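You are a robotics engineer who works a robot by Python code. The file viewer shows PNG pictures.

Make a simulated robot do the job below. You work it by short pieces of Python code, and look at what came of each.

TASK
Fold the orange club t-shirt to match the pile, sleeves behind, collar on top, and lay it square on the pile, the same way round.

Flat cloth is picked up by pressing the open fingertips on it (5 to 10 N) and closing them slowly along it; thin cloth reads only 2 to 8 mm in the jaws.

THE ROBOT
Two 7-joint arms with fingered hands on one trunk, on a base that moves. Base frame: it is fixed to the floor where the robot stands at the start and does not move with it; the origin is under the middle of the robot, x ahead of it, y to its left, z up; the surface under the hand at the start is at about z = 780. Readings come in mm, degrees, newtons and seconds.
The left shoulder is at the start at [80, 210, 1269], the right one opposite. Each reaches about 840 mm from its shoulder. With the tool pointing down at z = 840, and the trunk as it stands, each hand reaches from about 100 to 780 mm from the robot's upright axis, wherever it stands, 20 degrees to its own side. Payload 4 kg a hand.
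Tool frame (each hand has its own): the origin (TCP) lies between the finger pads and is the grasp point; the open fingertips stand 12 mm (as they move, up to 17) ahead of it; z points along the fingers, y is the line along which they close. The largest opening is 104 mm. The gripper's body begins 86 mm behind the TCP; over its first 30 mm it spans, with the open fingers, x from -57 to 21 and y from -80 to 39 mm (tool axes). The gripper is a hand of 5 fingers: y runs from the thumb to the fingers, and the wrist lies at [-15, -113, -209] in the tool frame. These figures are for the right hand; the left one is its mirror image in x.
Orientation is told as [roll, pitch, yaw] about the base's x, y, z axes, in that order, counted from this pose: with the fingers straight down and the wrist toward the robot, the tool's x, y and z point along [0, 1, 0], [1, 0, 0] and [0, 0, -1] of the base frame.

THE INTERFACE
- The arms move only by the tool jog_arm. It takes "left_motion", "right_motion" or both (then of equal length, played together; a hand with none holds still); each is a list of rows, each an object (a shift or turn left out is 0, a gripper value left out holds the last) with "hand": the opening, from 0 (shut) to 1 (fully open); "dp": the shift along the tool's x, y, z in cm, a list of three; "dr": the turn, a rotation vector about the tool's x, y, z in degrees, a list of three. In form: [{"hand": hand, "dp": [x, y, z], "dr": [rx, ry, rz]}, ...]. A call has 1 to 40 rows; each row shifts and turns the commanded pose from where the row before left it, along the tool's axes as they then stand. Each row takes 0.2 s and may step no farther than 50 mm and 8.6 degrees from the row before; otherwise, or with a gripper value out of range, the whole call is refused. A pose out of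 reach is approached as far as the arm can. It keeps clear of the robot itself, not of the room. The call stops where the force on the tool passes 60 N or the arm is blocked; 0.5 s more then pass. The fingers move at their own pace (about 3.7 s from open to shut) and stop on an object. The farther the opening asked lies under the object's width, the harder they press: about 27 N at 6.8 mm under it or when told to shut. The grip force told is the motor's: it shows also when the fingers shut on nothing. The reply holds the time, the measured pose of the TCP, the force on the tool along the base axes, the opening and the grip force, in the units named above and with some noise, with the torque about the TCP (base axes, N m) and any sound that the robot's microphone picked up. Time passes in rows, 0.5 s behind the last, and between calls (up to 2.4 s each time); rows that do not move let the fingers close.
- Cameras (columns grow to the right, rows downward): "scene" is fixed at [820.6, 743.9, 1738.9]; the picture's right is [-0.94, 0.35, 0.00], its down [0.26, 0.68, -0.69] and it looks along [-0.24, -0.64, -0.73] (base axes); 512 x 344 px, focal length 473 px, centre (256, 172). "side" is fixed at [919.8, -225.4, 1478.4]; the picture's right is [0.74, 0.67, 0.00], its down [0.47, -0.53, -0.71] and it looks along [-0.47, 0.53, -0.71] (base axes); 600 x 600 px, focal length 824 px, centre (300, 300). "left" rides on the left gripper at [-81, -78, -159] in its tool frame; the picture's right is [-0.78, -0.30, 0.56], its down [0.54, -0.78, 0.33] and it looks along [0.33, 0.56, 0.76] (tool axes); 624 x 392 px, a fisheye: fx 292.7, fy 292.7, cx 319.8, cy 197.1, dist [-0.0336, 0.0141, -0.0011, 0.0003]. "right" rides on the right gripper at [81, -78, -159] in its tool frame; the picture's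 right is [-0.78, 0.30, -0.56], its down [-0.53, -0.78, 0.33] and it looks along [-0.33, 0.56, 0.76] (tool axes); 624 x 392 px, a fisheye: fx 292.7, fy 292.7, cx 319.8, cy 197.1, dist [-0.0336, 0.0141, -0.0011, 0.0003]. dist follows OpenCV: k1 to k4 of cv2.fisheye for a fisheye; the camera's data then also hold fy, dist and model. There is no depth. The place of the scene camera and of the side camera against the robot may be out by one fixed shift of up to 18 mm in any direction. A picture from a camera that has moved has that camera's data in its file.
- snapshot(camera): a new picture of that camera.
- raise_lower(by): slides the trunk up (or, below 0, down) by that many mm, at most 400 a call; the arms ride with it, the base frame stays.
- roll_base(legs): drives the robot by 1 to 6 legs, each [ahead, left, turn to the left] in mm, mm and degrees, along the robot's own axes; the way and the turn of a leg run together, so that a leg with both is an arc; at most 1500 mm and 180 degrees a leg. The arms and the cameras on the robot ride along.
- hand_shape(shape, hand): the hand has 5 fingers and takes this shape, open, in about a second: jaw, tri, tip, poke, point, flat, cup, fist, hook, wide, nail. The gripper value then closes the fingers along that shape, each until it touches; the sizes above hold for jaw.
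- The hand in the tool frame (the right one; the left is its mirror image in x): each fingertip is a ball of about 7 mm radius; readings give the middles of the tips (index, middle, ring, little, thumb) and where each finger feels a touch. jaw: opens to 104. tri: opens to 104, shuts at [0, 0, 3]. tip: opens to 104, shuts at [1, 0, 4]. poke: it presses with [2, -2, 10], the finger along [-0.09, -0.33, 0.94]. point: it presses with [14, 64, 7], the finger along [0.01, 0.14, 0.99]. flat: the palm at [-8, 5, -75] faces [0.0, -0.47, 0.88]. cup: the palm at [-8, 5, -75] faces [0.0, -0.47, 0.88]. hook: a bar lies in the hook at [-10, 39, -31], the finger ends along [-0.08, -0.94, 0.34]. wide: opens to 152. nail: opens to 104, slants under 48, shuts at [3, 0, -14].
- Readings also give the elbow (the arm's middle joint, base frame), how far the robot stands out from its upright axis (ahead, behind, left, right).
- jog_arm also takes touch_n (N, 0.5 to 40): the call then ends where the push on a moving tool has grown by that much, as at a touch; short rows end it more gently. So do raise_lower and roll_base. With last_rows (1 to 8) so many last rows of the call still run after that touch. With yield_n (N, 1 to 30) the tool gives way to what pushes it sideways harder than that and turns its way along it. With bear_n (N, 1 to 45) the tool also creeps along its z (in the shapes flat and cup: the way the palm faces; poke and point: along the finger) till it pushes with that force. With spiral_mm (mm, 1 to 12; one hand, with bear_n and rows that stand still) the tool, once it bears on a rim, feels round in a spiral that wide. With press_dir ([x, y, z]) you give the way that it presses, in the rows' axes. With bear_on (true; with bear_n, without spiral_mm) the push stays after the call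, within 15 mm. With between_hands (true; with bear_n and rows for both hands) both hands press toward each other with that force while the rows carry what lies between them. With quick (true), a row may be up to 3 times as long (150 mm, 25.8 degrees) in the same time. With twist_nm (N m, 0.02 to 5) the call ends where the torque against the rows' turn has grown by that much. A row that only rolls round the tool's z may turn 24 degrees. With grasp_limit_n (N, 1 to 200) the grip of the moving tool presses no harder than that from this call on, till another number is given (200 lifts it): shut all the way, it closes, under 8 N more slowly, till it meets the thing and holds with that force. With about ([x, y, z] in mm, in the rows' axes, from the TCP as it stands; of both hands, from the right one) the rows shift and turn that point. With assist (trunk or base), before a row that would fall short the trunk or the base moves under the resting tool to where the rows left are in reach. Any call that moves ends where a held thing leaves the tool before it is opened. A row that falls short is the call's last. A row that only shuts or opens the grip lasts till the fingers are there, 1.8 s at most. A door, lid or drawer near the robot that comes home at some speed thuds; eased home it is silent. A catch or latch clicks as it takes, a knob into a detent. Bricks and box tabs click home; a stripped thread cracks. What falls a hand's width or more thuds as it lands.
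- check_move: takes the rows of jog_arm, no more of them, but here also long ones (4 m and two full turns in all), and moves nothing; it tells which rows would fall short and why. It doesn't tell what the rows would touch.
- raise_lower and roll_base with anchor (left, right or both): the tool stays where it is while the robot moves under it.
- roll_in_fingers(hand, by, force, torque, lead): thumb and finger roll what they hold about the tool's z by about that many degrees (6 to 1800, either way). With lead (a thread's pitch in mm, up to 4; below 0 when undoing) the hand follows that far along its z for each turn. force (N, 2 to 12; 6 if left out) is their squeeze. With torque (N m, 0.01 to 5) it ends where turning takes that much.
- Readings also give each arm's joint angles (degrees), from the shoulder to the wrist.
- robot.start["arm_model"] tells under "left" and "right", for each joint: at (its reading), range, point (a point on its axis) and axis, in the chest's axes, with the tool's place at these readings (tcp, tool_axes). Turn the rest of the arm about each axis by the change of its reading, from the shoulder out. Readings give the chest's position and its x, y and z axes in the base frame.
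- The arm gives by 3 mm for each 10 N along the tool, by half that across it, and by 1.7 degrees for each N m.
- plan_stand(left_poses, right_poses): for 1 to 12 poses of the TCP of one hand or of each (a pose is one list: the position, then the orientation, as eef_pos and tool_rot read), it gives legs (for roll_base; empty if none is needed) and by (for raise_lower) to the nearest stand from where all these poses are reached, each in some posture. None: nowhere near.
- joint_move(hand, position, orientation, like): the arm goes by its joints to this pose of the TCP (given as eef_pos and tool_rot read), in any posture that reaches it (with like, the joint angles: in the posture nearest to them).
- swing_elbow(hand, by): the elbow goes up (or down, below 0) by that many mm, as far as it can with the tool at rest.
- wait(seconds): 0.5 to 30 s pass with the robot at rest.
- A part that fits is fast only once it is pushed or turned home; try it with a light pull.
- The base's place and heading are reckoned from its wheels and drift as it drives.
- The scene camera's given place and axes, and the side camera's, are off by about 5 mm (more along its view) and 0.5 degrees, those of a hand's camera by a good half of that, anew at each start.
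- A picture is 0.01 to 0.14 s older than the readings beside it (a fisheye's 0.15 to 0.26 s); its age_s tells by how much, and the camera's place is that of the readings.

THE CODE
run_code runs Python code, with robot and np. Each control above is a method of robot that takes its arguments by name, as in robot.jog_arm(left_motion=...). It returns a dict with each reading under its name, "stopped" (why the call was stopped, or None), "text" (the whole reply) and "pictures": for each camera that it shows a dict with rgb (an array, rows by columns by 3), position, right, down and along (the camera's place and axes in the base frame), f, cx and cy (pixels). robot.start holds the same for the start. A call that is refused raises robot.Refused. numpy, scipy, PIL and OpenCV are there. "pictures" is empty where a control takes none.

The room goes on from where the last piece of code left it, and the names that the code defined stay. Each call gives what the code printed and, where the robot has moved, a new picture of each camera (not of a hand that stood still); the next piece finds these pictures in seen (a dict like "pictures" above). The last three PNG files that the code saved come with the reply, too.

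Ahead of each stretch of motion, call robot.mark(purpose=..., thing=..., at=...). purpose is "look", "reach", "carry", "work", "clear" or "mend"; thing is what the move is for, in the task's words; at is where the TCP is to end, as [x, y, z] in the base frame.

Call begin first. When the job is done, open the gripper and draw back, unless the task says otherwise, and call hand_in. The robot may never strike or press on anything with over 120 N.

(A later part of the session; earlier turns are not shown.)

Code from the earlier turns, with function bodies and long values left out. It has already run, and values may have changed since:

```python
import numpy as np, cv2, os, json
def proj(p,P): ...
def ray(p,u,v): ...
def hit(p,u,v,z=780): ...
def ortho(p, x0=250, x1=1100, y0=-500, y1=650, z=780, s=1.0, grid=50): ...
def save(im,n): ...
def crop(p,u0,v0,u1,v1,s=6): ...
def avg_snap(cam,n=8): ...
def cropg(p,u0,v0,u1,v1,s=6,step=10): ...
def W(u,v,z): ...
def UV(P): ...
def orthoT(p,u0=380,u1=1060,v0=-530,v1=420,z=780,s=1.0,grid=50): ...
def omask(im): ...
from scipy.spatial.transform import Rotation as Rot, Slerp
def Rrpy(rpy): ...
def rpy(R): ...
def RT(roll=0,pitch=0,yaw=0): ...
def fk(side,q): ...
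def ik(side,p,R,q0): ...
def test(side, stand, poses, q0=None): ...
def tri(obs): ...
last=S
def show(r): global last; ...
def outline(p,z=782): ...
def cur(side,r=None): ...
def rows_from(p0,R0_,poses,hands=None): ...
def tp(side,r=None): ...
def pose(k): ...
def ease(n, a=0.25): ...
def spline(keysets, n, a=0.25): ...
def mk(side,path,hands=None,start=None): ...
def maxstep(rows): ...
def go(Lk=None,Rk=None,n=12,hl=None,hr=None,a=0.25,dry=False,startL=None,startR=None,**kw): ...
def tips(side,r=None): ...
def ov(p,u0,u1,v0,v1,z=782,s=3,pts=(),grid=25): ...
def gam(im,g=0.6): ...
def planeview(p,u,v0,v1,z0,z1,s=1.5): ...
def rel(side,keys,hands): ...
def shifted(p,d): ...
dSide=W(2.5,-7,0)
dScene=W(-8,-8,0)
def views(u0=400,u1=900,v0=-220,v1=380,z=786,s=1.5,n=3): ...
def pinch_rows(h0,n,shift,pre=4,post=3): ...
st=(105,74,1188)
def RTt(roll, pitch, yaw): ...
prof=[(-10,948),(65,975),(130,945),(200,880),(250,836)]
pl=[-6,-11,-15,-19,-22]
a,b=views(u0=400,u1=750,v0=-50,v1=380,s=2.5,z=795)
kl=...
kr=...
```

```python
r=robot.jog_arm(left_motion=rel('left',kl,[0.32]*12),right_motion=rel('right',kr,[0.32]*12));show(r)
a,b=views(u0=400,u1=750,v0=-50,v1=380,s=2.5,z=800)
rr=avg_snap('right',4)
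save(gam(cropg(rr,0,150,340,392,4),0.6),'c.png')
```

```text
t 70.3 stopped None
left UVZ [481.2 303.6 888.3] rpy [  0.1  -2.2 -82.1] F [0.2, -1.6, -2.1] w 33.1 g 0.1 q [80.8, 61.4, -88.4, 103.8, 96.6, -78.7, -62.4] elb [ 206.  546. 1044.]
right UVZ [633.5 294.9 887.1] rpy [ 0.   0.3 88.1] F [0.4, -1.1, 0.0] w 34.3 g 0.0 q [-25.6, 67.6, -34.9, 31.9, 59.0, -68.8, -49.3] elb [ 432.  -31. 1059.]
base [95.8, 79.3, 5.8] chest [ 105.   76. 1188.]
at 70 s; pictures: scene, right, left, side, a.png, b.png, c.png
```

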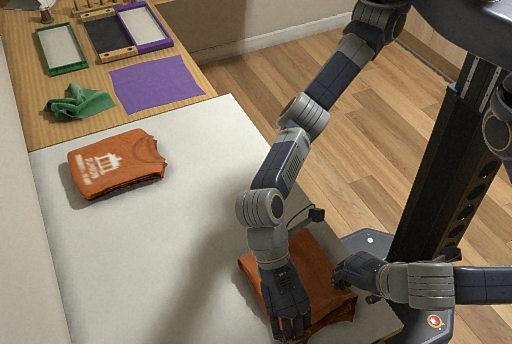

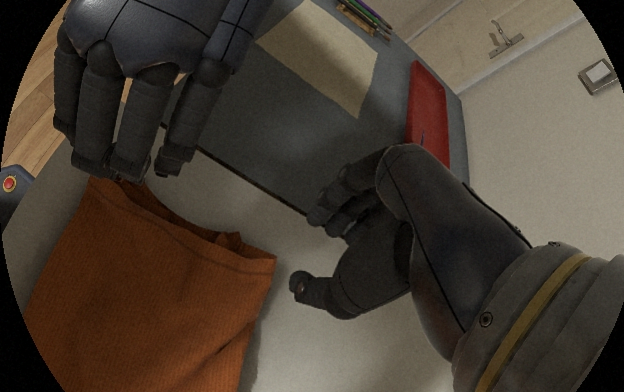

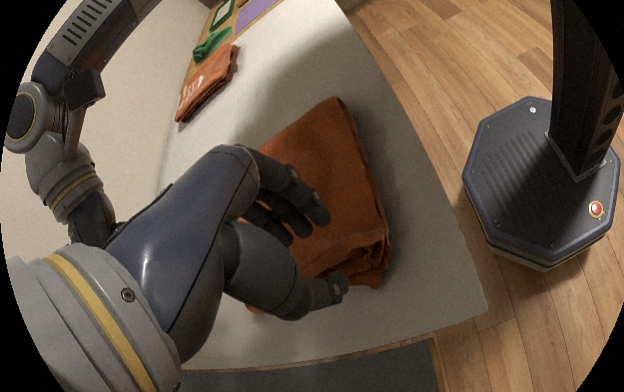

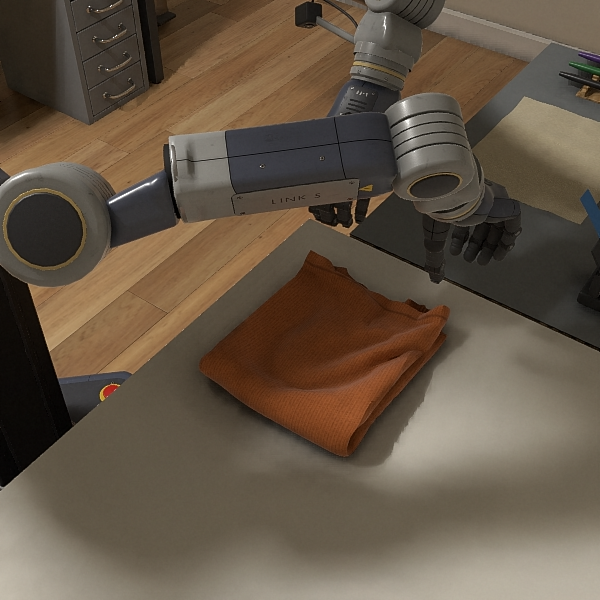

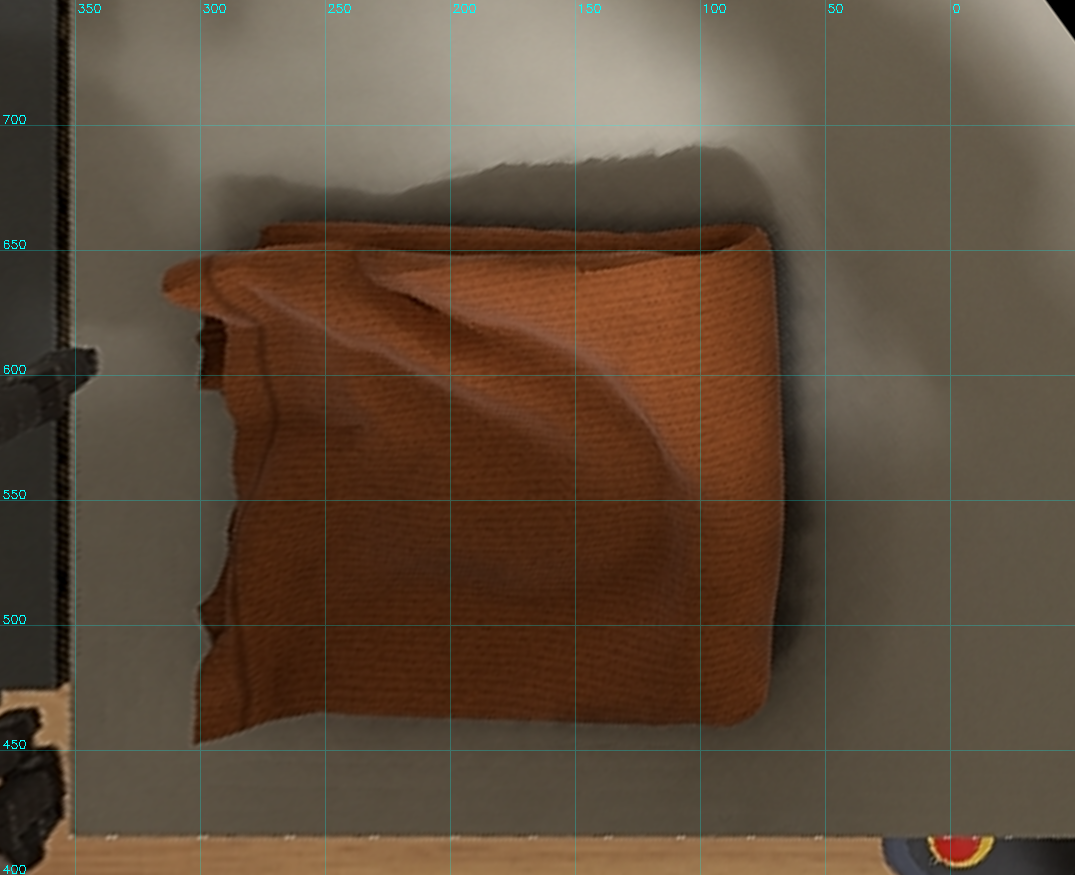

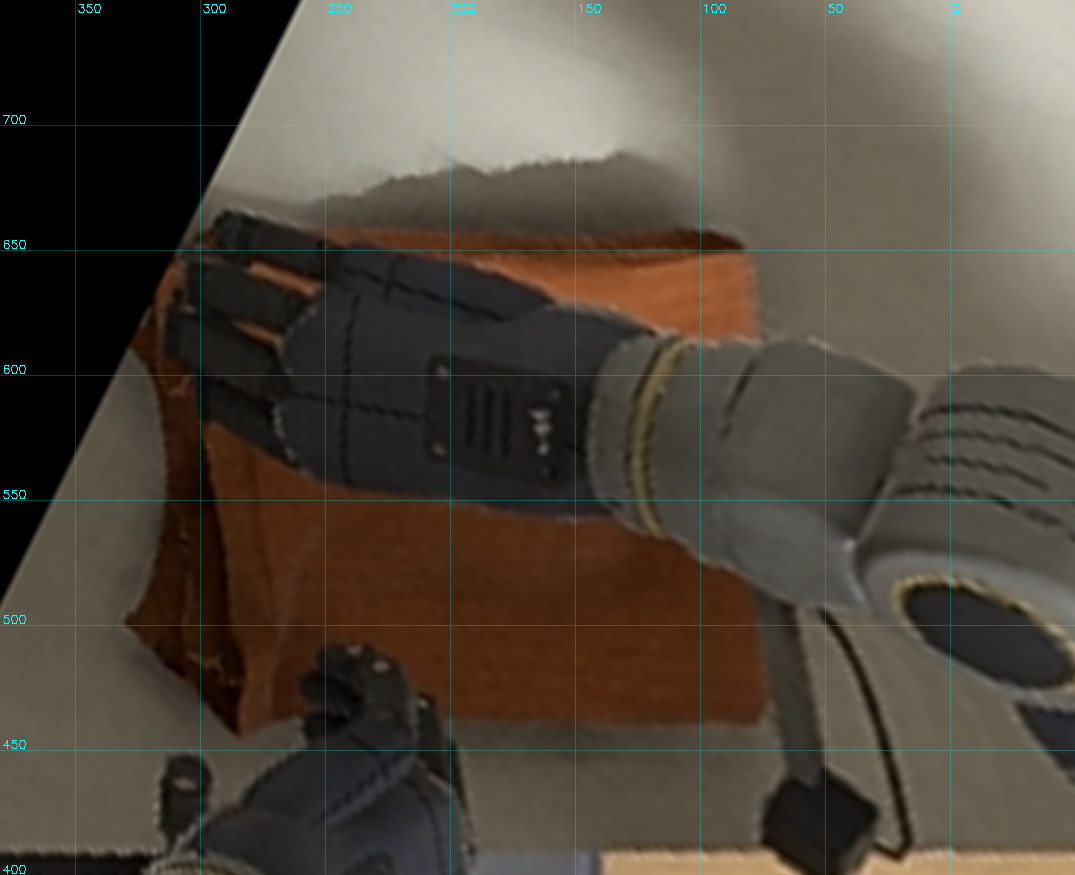

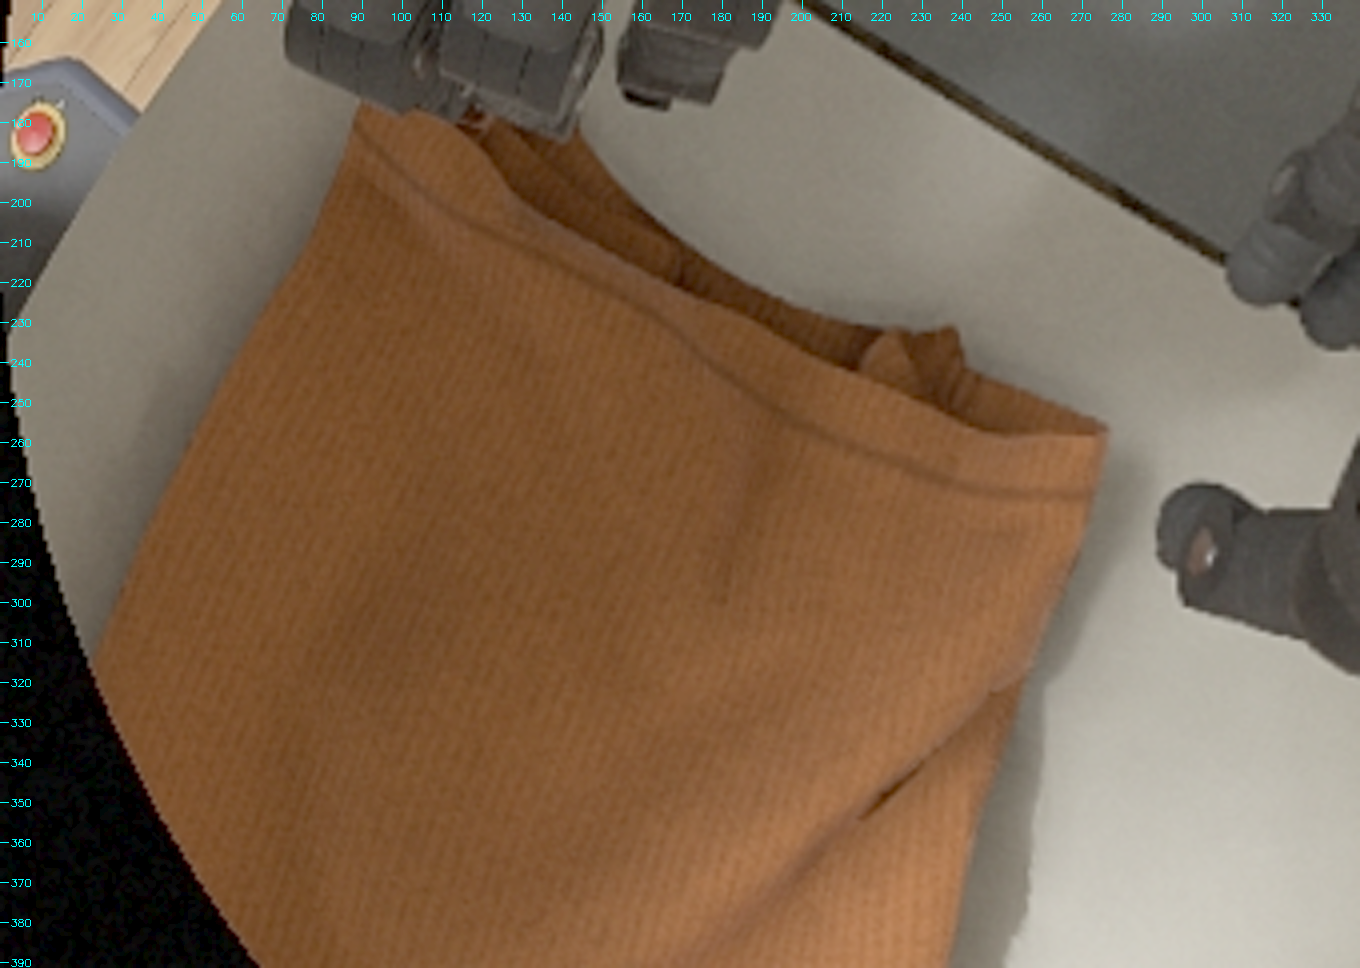

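```python
TOE=28
def pairpose(c,yaw,pitch,half,side,toe=TOE,roll=0):
    # c: middle of the pair (u,v,z); yaw of the pair; pitch about the line between the hands
    Rp=Rot.from_euler('xyz',[roll,pitch,yaw],degrees=True)
    sg=1 if side=='left' else -1
    p=np.array(c,float)+Rp.apply([0,sg*half,0])
    Rh=Rp*Rot.from_euler('z',-sg*toe,degrees=True)
    return np.r_[p,Rh.as_euler('xyz',degrees=True)]
HALF=73
seq=[((559,68,840),90,-3),((559,78,797),90,-3),((559,75,950),90,-5),((565,72,1080),75,-10),((580,72,1090),35,-12),((590,74,1090),0,-12)]
ql=test('left',st,[tuple(np.round(pairpose(c,y,p,HALF,'left'))) for c,y,p in seq],q0=np.array([20,80,-90,90,60,-80,60.]))
qr=test('right',st,[tuple(np.round(pairpose(c,y,p,HALF,'right'))) for c,y,p in seq],q0=np.array(last['right_joint angles']))
st2=(165,-345,1188)
seq2=[((650,-345,1090),0,-12),((750,-345,1020),0,-15),((850,-345,920),0,-18),((925,-345,845),0,-15)]
test('left',st2,[tuple(np.round(pairpose(c,y,p,HALF,'left'))) for c,y,p in seq2],q0=ql)
test('right',st2,[tuple(np.round(pairpose(c,y,p,HALF,'right'))) for c,y,p in seq2],q0=qr)
Lk=[(484,230,905,0,0,-35),(486,140,895,0,0,20),(486,85,865,0,-2,55),pairpose((559,66,840),90,-3,HALF,'left')]
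Rk=[(636,215,905,0,0,98),(636,130,895,0,0,110),(634,80,865,0,-2,117),pairpose((559,66,840),90,-3,HALF,'right')]
go(Lk,Rk,n=24,a=0.15,dry=True)
print(robot.check_move(left_motion=mk('left',Lk+[pairpose(c,y,p,HALF,'left') for c,y,p in seq[1:]]),right_motion=mk('right',Rk+[pairpose(c,y,p,HALF,'right') for c,y,p in seq[1:]]))['text'])
```

```text
left (np.float64(486.0), np.float64(68.0), np.float64(840.0), np.float64(1.0), np.float64(-3.0), np.float64(62.0)) err 0.0 [ -10   76 -105   83   64 -112  158] elbow [ 473.  249. 1121.]
left (np.float64(486.0), np.float64(78.0), np.float64(797.0), np.float64(1.0), np.float64(-3.0), np.float64(62.0)) err 0.0 [ -10   72 -109   81   60 -107  159] elbow [ 468.  252. 1101.]
left (np.float64(486.0), np.float64(75.0), np.float64(950.0), np.float64(2.0), np.float64(-4.0), np.float64(62.0)) err 0.0 [ -11   99 -107   90   87 -112  158] elbow [ 476.  246. 1243.]
left (np.float64(494.0), np.float64(91.0), np.float64(1080.0), np.float64(5.0), np.float64(-9.0), np.float64(47.0)) err 12.9 [  -5  121 -102   96   95 -112  137] elbow [ 438.  281. 1347.]
left (np.float64(538.0), np.float64(132.0), np.float64(1090.0), np.float64(6.0), np.float64(-11.0), np.float64(6.0)) err 0.0 [ 23 121 -88 116  73 -92 100] elbow [ 412.  401. 1343.]
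left (np.float64(590.0), np.float64(147.0), np.float64(1090.0), np.float64(6.0), np.float64(-11.0), np.float64(-29.0)) err 0.0 [ 46 109 -82 114  71 -59  50] elbow [ 366.  502. 1282.]
right (np.float64(632.0), np.float64(68.0), np.float64(840.0), np.float64(-1.0), np.float64(-3.0), np.float64(118.0)) err 0.0 [  1  57 -34  41  68 -96 -94] elbow [ 425. -152. 1011.]
right (np.float64(632.0), np.float64(78.0), np.float64(797.0), np.float64(-1.0), np.float64(-3.0), np.float64(118.0)) err 0.0 [ -2  56 -34  34  68 -91 -99] elbow [ 422. -140. 1007.]
right (np.float64(632.0), np.float64(75.0), np.float64(950.0), np.float64(-2.0), np.float64(-4.0), np.float64(118.0)) err 0.0 [   1   64  -31   50   72 -105  -83] elbow [ 445. -153. 1042.]
right (np.float64(636.0), np.float64(53.0), np.float64(1080.0), np.float64(-5.0), np.float64(-9.0), np.float64(103.0)) err 0.0 [   6   70  -23   63   75 -108  -61] elbow [ 457. -174. 1071.]
right (np.float64(622.0), np.float64(12.0), np.float64(1090.0), np.float64(-6.0), np.float64(-11.0), np.float64(64.0)) err 0.0 [  12   58  -19   95   55 -103  -25] elbow [ 420. -193. 1013.]
right (np.float64(590.0), np.float64(1.0), np.float64(1090.0), np.float64(-6.0), np.float64(-11.0), np.float64(29.0)) err 0.0 [   7   54  -25  114   25 -111    8] elbow [ 412. -174.  997.]
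left (np.float64(650.0), np.float64(-272.0), np.float64(1090.0), np.float64(6.0), np.float64(-11.0), np.float64(-29.0)) err 0.0 [ 46 109 -82 114  71 -59  50] elbow [ 426.   83. 1282.]
left (np.float64(750.0), np.float64(-272.0), np.float64(1020.0), np.float64(7.0), np.float64(-13.0), np.float64(-29.0)) err 0.0 [ 37  97 -94  96  58 -48  44] elbow [ 467.   60. 1226.]
left (np.float64(850.0), np.float64(-272.0), np.float64(920.0), np.float64(9.0), np.float64(-16.0), np.float64(-29.0)) err 0.0 [  26   83 -101   70   48  -32   39] elbow [ 501.   13. 1156.]
left (np.float64(925.0), np.float64(-272.0), np.float64(845.0), np.float64(7.0), np.float64(-13.0), np.float64(-29.0)) err 0.0 [  9  71 -87  31  76 -25  -6] elbow [ 520.  -74. 1093.]
right (np.float64(650.0), np.float64(-418.0), np.float64(1090.0), np.float64(-6.0), np.float64(-11.0), np.float64(29.0)) err 0.0 [   7   54  -25  114   25 -111    8] elbow [ 472. -593.  997.]
right (np.float64(750.0), np.float64(-418.0), np.float64(1020.0), np.float64(-7.0), np.float64(-13.0), np.float64(29.0)) err 0.0 [  9  47 -28  96  21 -86  -2] elbow [ 446. -598.  971.]
right (np.float64(850.0), np.float64(-418.0), np.float64(920.0), np.float64(-9.0), np.float64(-16.0), np.float64(29.0)) err 0.0 [  7  46 -29  70  20 -57  -9] elbow [ 443. -591.  967.]
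right (np.float64(925.0), np.float64(-418.0), np.float64(845.0), np.float64(-7.0), np.float64(-13.0), np.float64(29.0)) err 0.0 [ -1  59 -24  30  32 -38 -23] elbow [ 491. -560. 1019.]
left max step (np.float64(16.2), np.float64(6.9))
right max step (np.float64(14.9), np.float64(1.5))
every row is in reach
every row is in reach
left fingertips at the last pose, as now bent (base frame): [[592.0, 192.0, 1089.0], [599.0, 208.0, 1090.0], [604.0, 223.0, 1095.0], [609.0, 236.0, 1109.0], [550.0, 216.0, 1081.0]]
right fingertips at the last pose, as now bent (base frame): [[603.0, 79.0, 1089.0], [614.0, 66.0, 1091.0], [621.0, 52.0, 1097.0], [629.0, 40.0, 1110.0], [568.0, 48.0, 1082.0]]
at 70 s; pictures: scene, side
```

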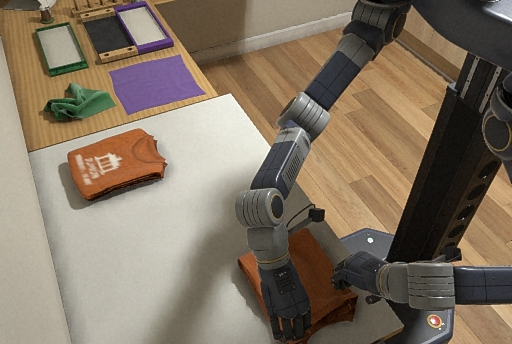

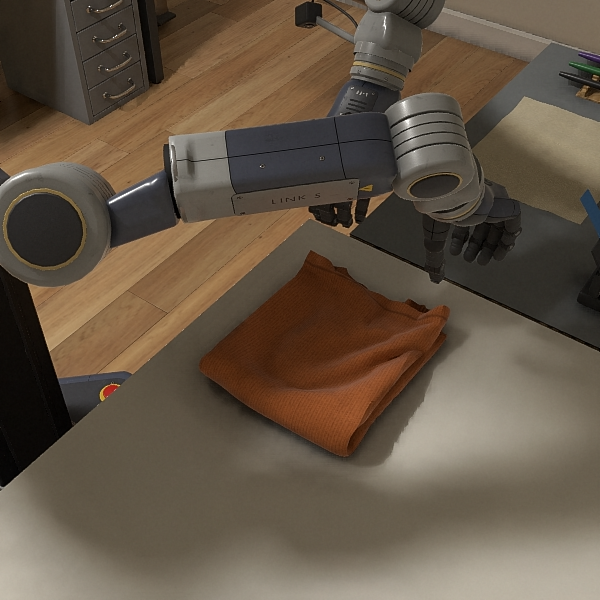

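```python
robot.mark(purpose='reach',thing='orange club t-shirt',at=list(W(484,70,797)))
gL=pairpose((558,68,842),90,-3,74,'left',toe=32);gR=pairpose((558,68,842),90,-3,74,'right',toe=26)
Lk=[(484,230,905,0,0,-35),(485,140,895,0,0,18),(484,85,866,0,-2,51),gL]
Rk=[(636,215,905,0,0,97),(636,130,895,0,0,108),(634,82,866,0,-2,114),gR]
r=go(Lk,Rk,n=22,a=0.15,hl=0.36,hr=0.36)
a=avg_snap('left',3);b=avg_snap('right',3)
save(np.hstack([ov(a,420,690,0,180,z=800,pts=tips('left')),ov(b,420,690,0,180,z=800,pts=tips('right'))]),'a.png')
```

```text
left max step (np.float64(17.3), np.float64(7.2))
right max step (np.float64(16.3), np.float64(1.5))
every row is in reach
t 75.8 stopped None
left UVZ [483.8  67.5 841.1] rpy [ 1.9 -2.6 57.9] F [-0.5, 1.1, 2.3] w 36.3 g 0.1 q [-9.7, 75.7, -104.5, 85.6, 62.3, -112.1, 155.6] elb [ 474.  253. 1120.]
right UVZ [631.9  68.  841.7] rpy [ -1.2  -2.7 115.9] F [0.8, -0.5, 1.2] w 37.0 g 0.1 q [2.4, 55.8, -36.1, 45.1, 69.0, -94.7, -90.9] elb [ 420. -159. 1007.]
base [95.8, 79.4, 5.8] chest [ 106.   73. 1189.]
at 76 s; pictures: scene, right, left, side, a.png
```

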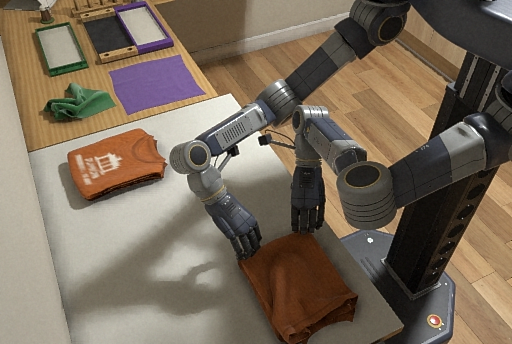

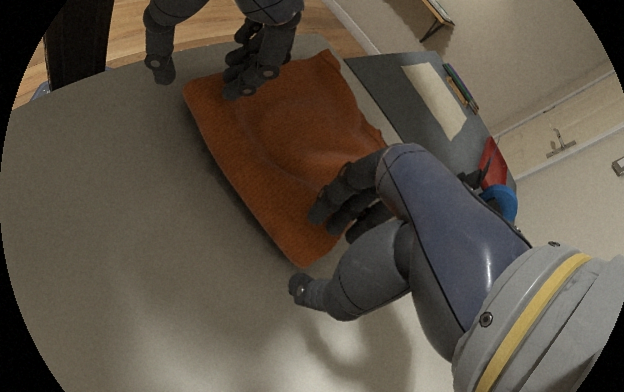

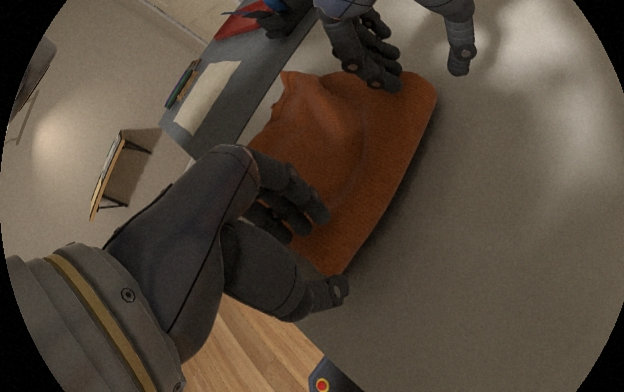

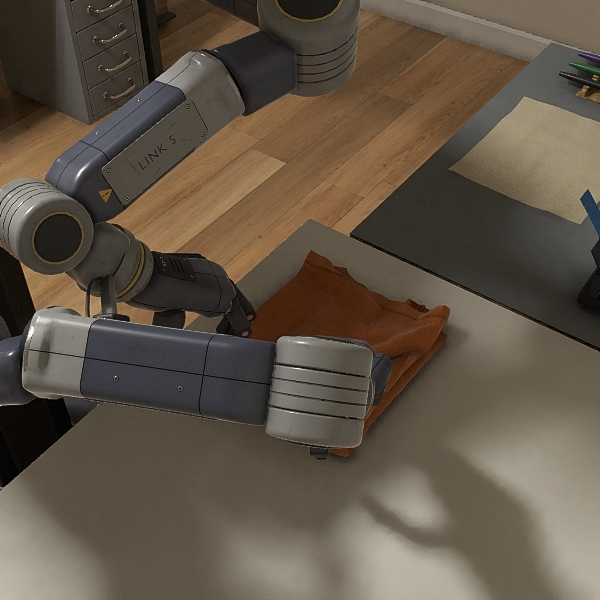

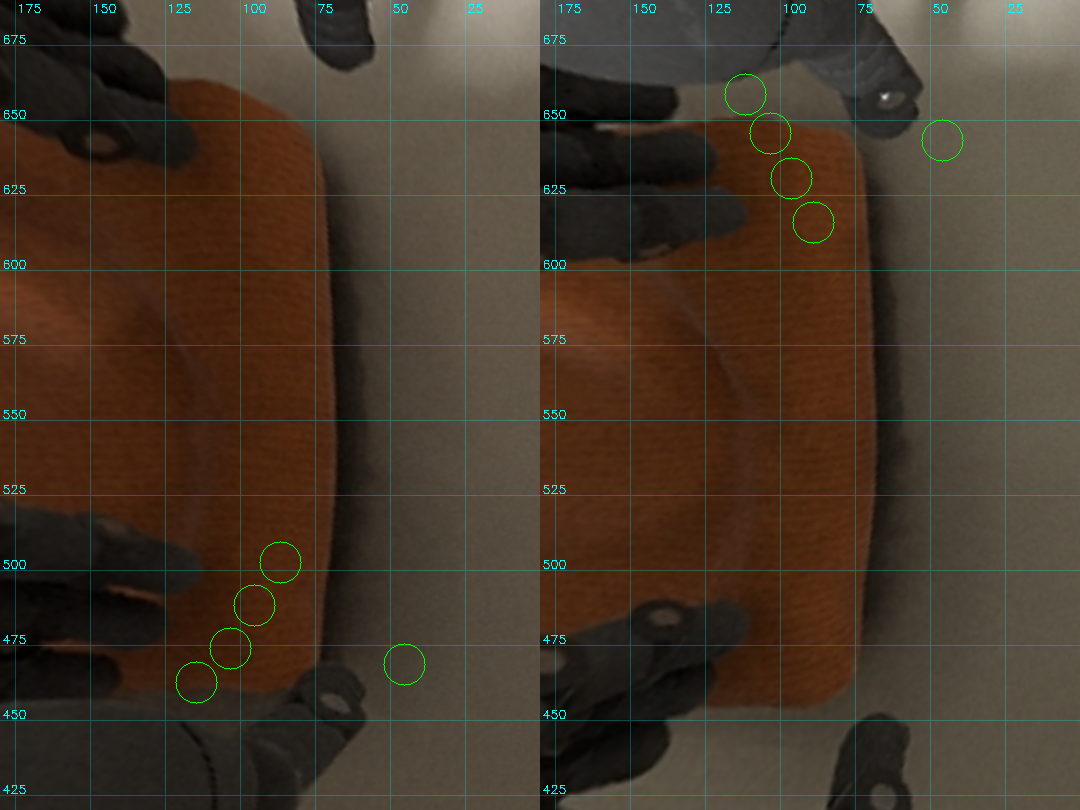

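```python
r=go([(484,73,803,0,-5,58)],[(630,73,803,0,-5,116)],n=5,a=0)
r=robot.jog_arm(left_motion=pinch_rows(0.36,7,12,pre=6),right_motion=pinch_rows(0.36,7,12,pre=6),bear_n=8);show(r)
print(r['left_fingertips'],r['right_fingertips'])
a=avg_snap('left',3);b=avg_snap('right',3)
save(np.hstack([gam(crop(a,260,60,470,320,3)),gam(crop(b,160,60,370,320,3))]),'a.png')
```

```text
left max step (np.float64(7.7), np.float64(0.6))
right max step (np.float64(7.8), np.float64(0.5))
every row is in reach
t 77.3 stopped None
left UVZ [483.8  73.2 803.2] rpy [ 0.  -4.9 58. ] F [-1.5, -0.9, 2.8] w 36.3 g 0.1 q [-11.9, 74.0, -111.4, 83.0, 60.9, -107.0, 159.8] elb [ 471.  241. 1113.]
right UVZ [630.2  72.9 803.4] rpy [ -0.2  -5.2 115.9] F [0.7, -1.4, 0.4] w 37.0 g 0.0 q [0.2, 55.0, -35.2, 36.8, 70.1, -91.3, -97.0] elb [ 418. -150. 1003.]
base [95.8, 79.4, 5.8] chest [ 106.   73. 1188.]
t 81.0 stopped None
left UVZ [491.2  83.9 798.9] rpy [-0.2 -5.1 58. ] F [-0.6, -3.4, 7.1] w 0.0 g 27.2 q [-9.7, 73.7, -112.4, 83.3, 59.4, -106.0, 158.8] elb [ 472.  252. 1111.]
right UVZ [623.6  84.9 797.2] rpy [  0.   -5.5 116.1] F [-1.3, -0.7, 9.1] w 0.0 g 27.2 q [-1.4, 54.5, -34.9, 36.0, 70.1, -90.1, -96.9] elb [ 416. -144. 1001.]
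base [95.8, 79.3, 5.8] chest [ 104.   73. 1188.]
[[-6.4, 3.9, 4.2], [10.9, 9.1, 3.9], [26.5, 0.0, 1.0], [43.1, 1.9, -11.8], [-1.1, -1.2, 0.7]] [[5.2, 8.2, 5.0], [-10.4, 5.4, 3.1], [-26.5, 0.5, 0.5], [-41.7, 1.8, -12.6], [-0.1, -4.7, 2.9]]
at 81 s; pictures: scene, right, left, side, a.png
```

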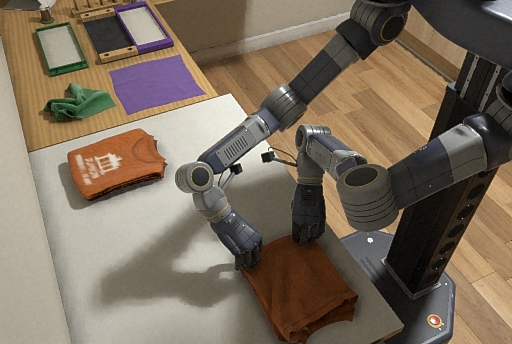

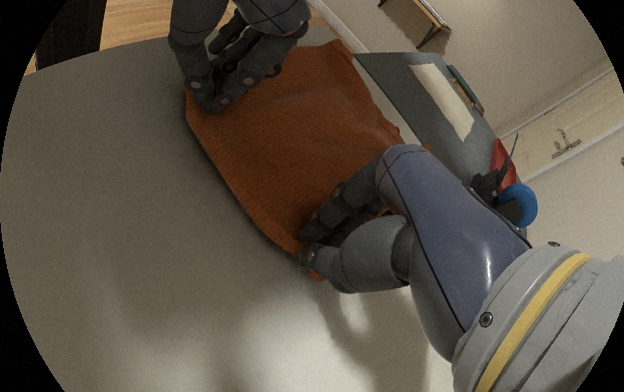

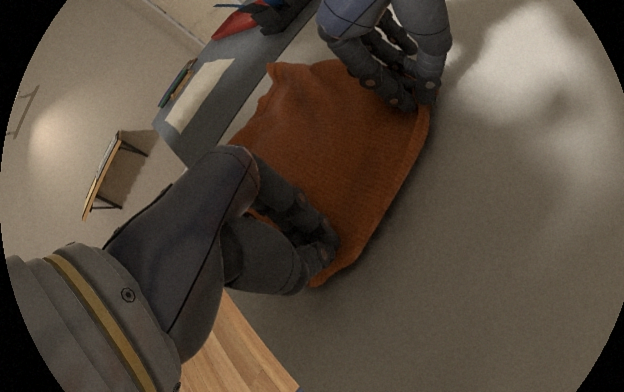

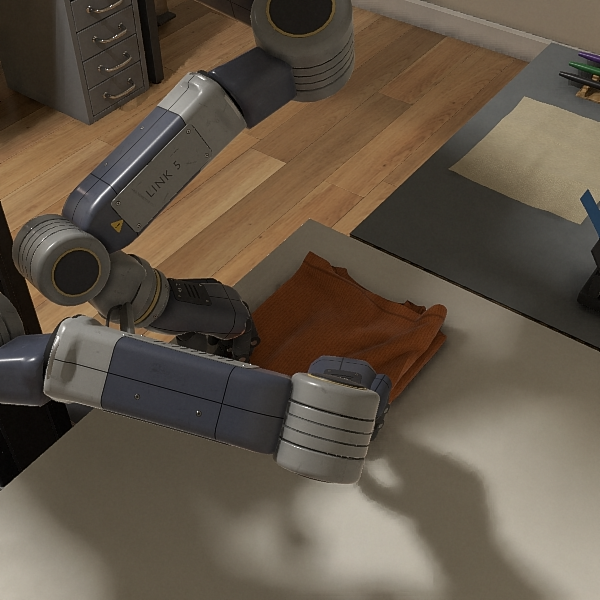

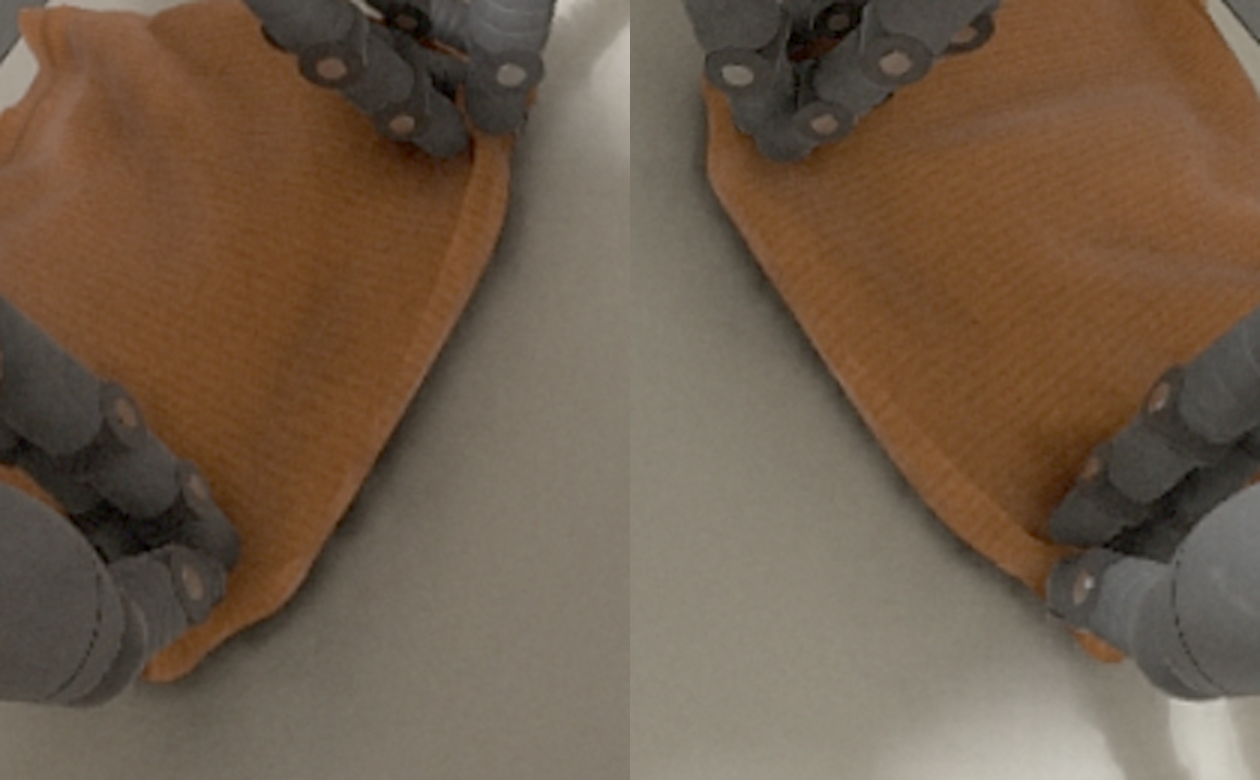

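```python
robot.mark(purpose='carry',thing='orange club t-shirt',at=list(W(925,-279,840)))
r=go([(490,86,840,0,-5,58)],[(625,87,840,0,-5,116)],n=5,a=0.2)
a=avg_snap('left',3);b=avg_snap('right',3)
save(np.hstack([gam(crop(a,260,60,470,320,3)),gam(crop(b,160,60,370,320,3))]),'a.png')
```

```text
left max step (np.float64(9.6), np.float64(0.1))
right max step (np.float64(10.0), np.float64(0.1))
every row is in reach
t 82.5 stopped None
left UVZ [489.9  86.1 837.1] rpy [ 0.  -4.9 58. ] F [-1.2, 0.0, 0.8] w 0.0 g 27.0 q [-8.6, 79.1, -110.6, 88.4, 64.2, -108.9, 159.5] elb [ 479.  256. 1138.]
right UVZ [625.3  87.  835.8] rpy [ -0.2  -4.9 116.1] F [0.2, -1.3, -0.1] w 0.0 g 26.7 q [-0.3, 55.7, -34.4, 42.4, 69.8, -94.0, -91.2] elb [ 420. -147. 1006.]
base [95.8, 79.4, 5.8] chest [ 106.   73. 1188.]
at 83 s; pictures: scene, right, left, side, a.png
```

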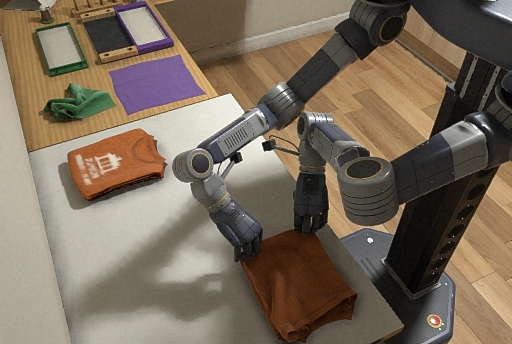

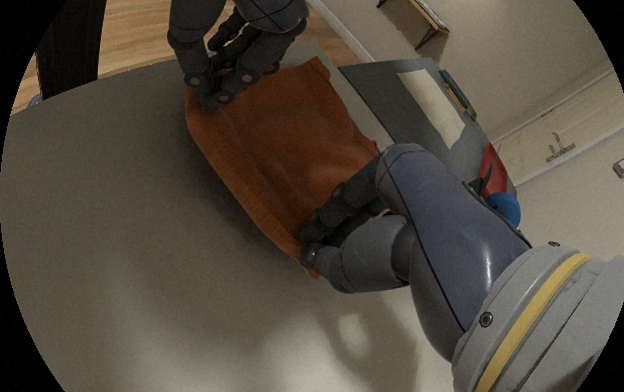

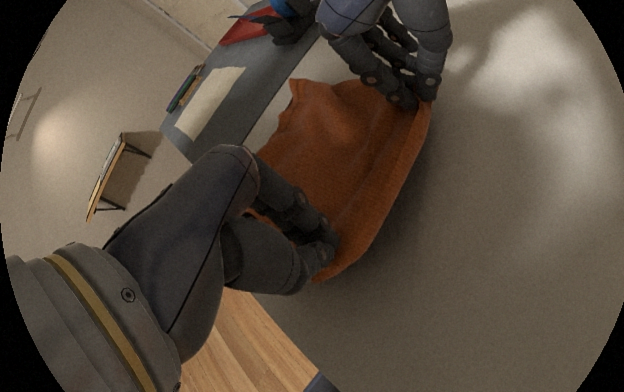

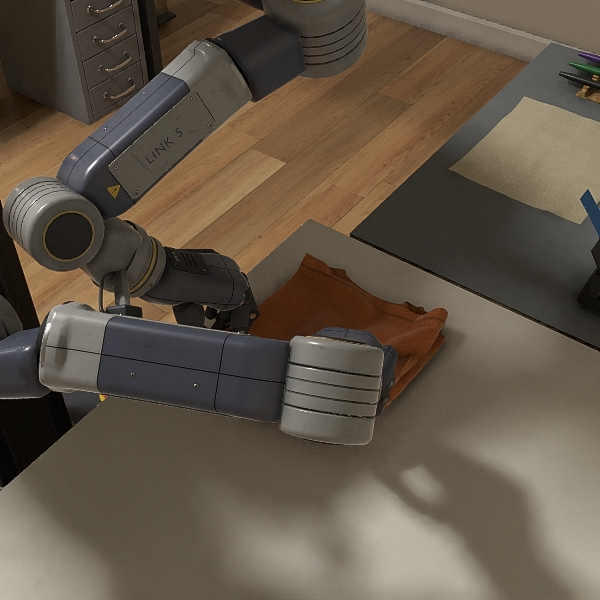

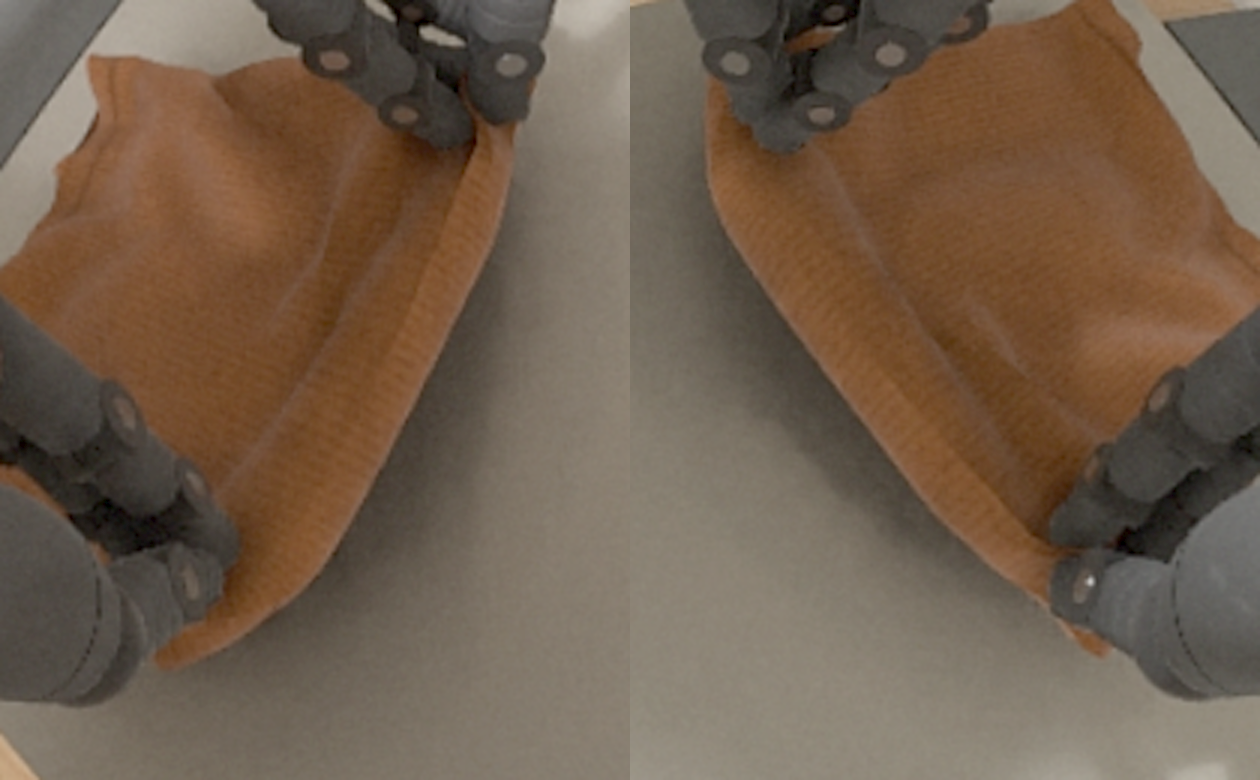

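```python
def T4(k):
    T=np.eye(4);T[:3,:3]=Rot.from_euler('xyz',k[3:6],degrees=True).as_matrix();T[:3,3]=k[:3];return T
def K6(T): return np.r_[T[:3,3],Rot.from_matrix(T[:3,:3]).as_euler('xyz',degrees=True)]
def pair_now():
    l,r_=tp('left'),tp('right');c=(l[:3]+r_[:3])/2;d=l[:3]-r_[:3]
    return c,np.degrees(np.arctan2(d[1],d[0]))-90,np.linalg.norm(d)
c,yw,sep=pair_now();print(c,yw,sep)
PK=np.r_[c,0,0,yw]
REL={s:np.linalg.inv(T4(PK))@T4(tp(s)) for s in('left','right')}
def pair_rows(keys,n,a=0.2,start=None):
    path=spline([[PK if start is None else start]+[np.array(k,float) for k in keys]],n,a)[0]
    out={}
    for s in('left','right'):
        out[s+'_motion']=mk(s,[K6(T4(k)@REL[s]) for k in path]);print(s,maxstep(out[s+'_motion']))
    return out,path
keys=[(558,92,900,0,0,90),(560,92,1000,0,0,89),(564,88,1075,0,0,80),(578,80,1098,0,0,50),(590,76,1100,0,0,20),(595,74,1100,0,0,0)]
args,path=pair_rows(keys,34)
c=robot.check_move(**args);print(c['text'][:600])
if 'every row is in reach' in c['text']:
    r=robot.jog_arm(**args);show(r);PK=path[-1]
```

```text
[557.59951222  86.54135702 836.45      ] -269.62059702861006 135.31806974680066
left (np.float64(78.9), np.float64(27.1))
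right (np.float64(78.9), np.float64(27.1))
left hand would fall short: row 3, 5, 6, 7, 8, 9, 10, 11, 12, 13, 27, 28 (row 3: the arm would meet the other arm; short by 13.0 mm and 11.0 degrees; another posture of the arm reaches the last pose; with assist the robot looks for a place from which the rows are in reach)
right hand would fall short: row 3, 4, 5, 6, 7, 8, 9, 10, 11, 12, 13, 14, 15, 16 (row 3: the arm would meet the other arm; short by 13.0 mm and 11.0 degrees; another posture of the arm reaches the last pose; with assist the robot looks for a place from which the rows are in reach)
left fingertips at the last pose, as now ben
at 83 s; pictures: scene, side
```

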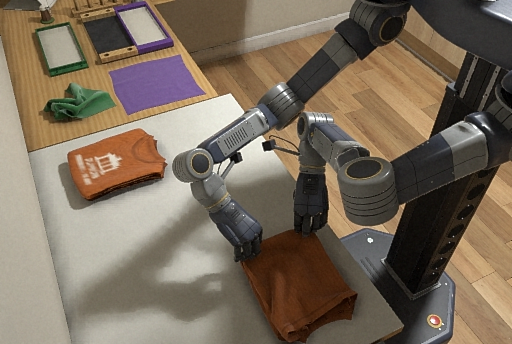

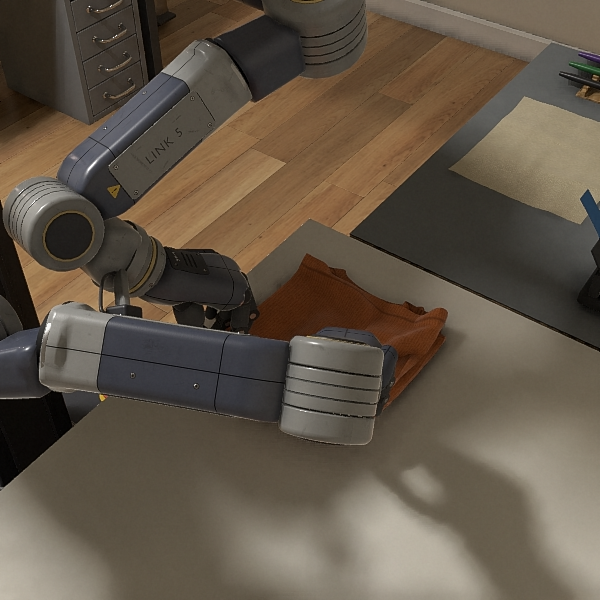

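```python
PK[5]+=360
args,path=pair_rows(keys,34)
c=robot.check_move(**args);print(c['text'][:600])
if 'every row is in reach' in c['text']:
    r=robot.jog_arm(**args);show(r);PK=path[-1]
```

```text
left (np.float64(23.1), np.float64(5.4))
right (np.float64(23.4), np.float64(5.4))
left hand would fall short: row 13, 14, 15 (row 13: the arm would meet the robot's body; short by 9.0 mm and 1.0 degrees; another posture of the arm reaches the last pose; with assist the robot looks for a place from which the rows are in reach)
left fingertips at the last pose, as now bent (base frame): [[578.0, 195.0, 1097.0], [590.0, 208.0, 1097.0], [589.0, 226.0, 1099.0], [597.0, 240.0, 1112.0], [576.0, 203.0, 1099.0]]
right fingertips at the last pose, as now bent (base frame): [[595.0, 77.0, 1095.0], [602.0, 63.0, 1097.0], [605.0, 46.0, 1100.0], [614.0, 34.0, 1112.0], [587.0, 66.0, 1096.
at 83 s; pictures: scene, side
```

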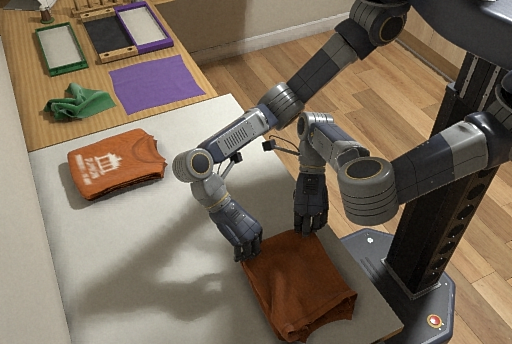

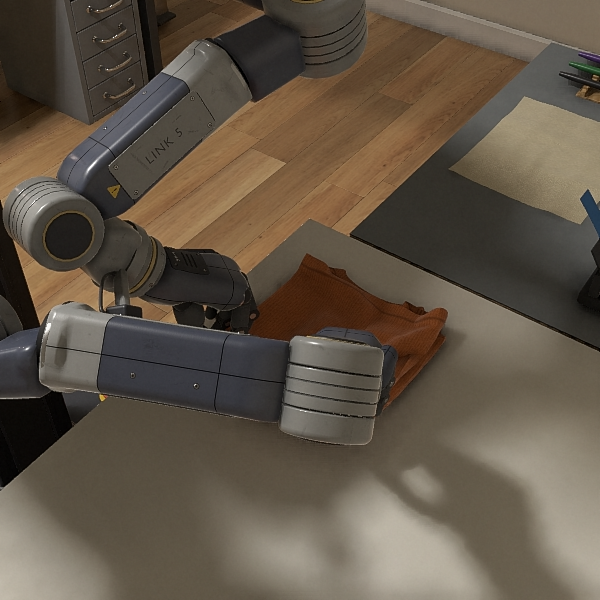

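```python
for keys in ([(559,95,900,0,0,90),(568,103,1000,0,0,85),(582,105,1068,0,0,72),(595,95,1096,0,0,48),(600,82,1100,0,0,20),(600,74,1100,0,0,0)],
             [(560,98,900,0,0,89),(574,110,1000,0,-3,82),(592,112,1065,0,-5,67),(602,100,1095,0,-4,45),(602,84,1100,0,-2,20),(600,74,1100,0,0,0)]):
    args,path=pair_rows(keys,34)
    c=robot.check_move(**args);print(c['text'][:300])
    if 'every row is in reach' in c['text']:
        r=robot.jog_arm(**args);show(r);PK=path[-1];break
```

```text
left (np.float64(21.0), np.float64(4.7))
right (np.float64(20.6), np.float64(4.7))
every row is in reach
left fingertips at the last pose, as now bent (base frame): [[583.0, 195.0, 1096.0], [595.0, 208.0, 1097.0], [594.0, 227.0, 1099.0], [602.0, 241.0, 1112.0], [581.0, 203.0, 1099.0]]
right fingertips at the last pose, as now bent (base frame): [[600.0, 78.0, 1095.0], [607.0, 63.0
t 90.6 stopped None
left UVZ [ 600.1  141.8 1099.9] rpy [  0.2  -4.9 -32.1] F [-0.4, -2.0, 0.9] w 0.0 g 3.9 q [40.5, 93.6, -68.3, 104.8, 76.1, -74.8, 33.6] elb [ 400.  492. 1201.]
right UVZ [ 600.5    8.3 1099.7] rpy [-0.3 -4.5 25.9] F [1.6, -0.4, -0.7] w 0.0 g 27.0 q [19.0, 68.2, -40.5, 105.1, 46.0, -106.0, 25.6] elb [ 435. -239. 1064.]
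base [95.8, 79.4, 5.8] chest [ 106.   74. 1189.]
at 91 s; pictures: scene, right, left, side
```

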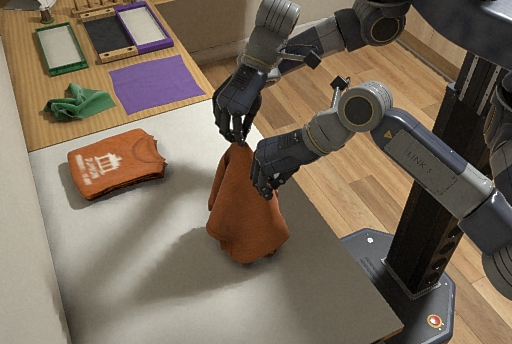

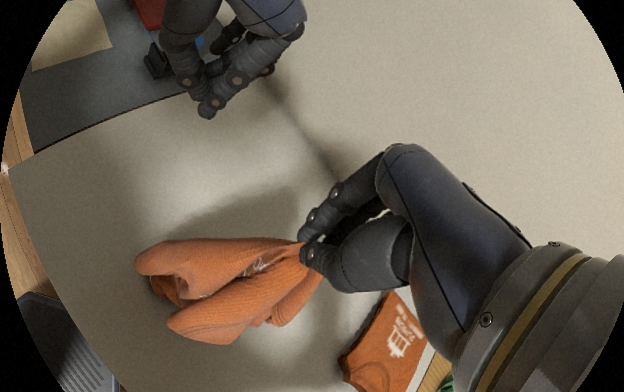

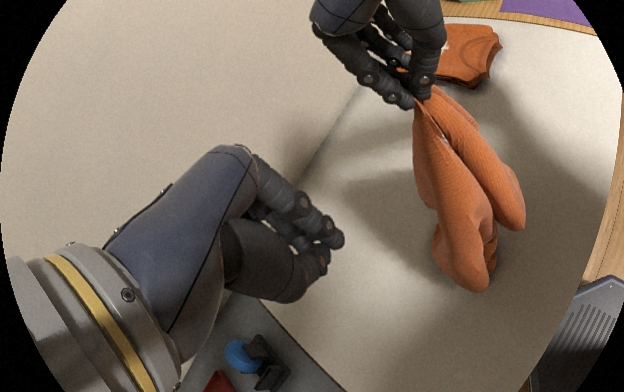

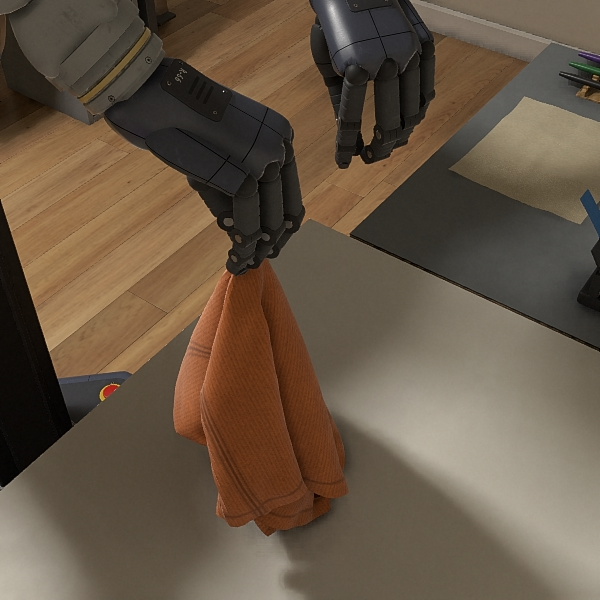

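```python
print(r['text'])
l=avg_snap('left',6);rr=avg_snap('right',6);sd=shifted(avg_snap('side',6),dSide);sc=shifted(avg_snap('scene',6),dScene)
save(np.hstack([gam(cropg(l,390,70,550,310,4),0.7),gam(cropg(sc,180,110,320,302,5),0.7)]),'a.png')
save(gam(cropg(rr,120,210,340,360,6),0.7),'b.png')
save(gam(cropg(sd,150,240,380,560,3),0.7),'c.png')
```

```text
clock: 90.6
left_eef_pos: [582.3, 202.7, 1099.9]
left_tool_rot: [0.2, -4.9, -26.2]
left_ft_force: [-0.4, -2.0, 0.9]
left_wrist_torque: [0.23, 0.1, 0.14]
left_width: 0.0
left_grip_force: 3.9
left_shape: jaw
left_fingertips: [[-9.4, 3.2, 3.8], [11.1, 6.2, 4.2], [27.0, 3.9, -0.1], [42.8, 5.8, -11.8], [3.0, -2.5, -1.2]]
left_joint angles: [40.5, 93.6, -68.3, 104.8, 76.1, -74.8, 33.6]
left_elbow: [347.0, 530.0, 1201.0]
right_eef_pos: [596.5, 70.0, 1099.7]
right_tool_rot: [-0.3, -4.5, 31.8]
right_ft_force: [1.6, -0.4, -0.7]
right_wrist_torque: [-0.06, 0.3, -0.25]
right_width: 0.0
right_grip_force: 27.0
right_shape: jaw
right_fingertips: [[7.4, 6.6, 5.2], [-11.2, 5.1, 2.5], [-26.7, -0.8, 0.2], [-41.7, 1.8, -12.6], [1.1, -4.4, 2.4]]
right_joint angles: [19.0, 68.2, -40.5, 105.1, 46.0, -106.0, 25.6]
right_elbow: [457.0, -193.0, 1064.0]
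left joints allow a turn about the tool's z of: [130.0, -90.0]
right joints allow a turn about the tool's z of: [80.0, -140.0]
trunk travel left (down, up): [-564.0, 276.0]
robot x, y, heading: [95.8, 79.4, 5.8]
stands out: [550.0, 270.0, 490.0, 380.0]
chest position: [97.8, 84.3, 1189.3]
chest axes: [[0.995, 0.0997, -0.003], [-0.0997, 0.995, -0.0003], [0.0029, 0.0006, 1.0]]
at 91 s; pictures: a.png, b.png, c.png
```

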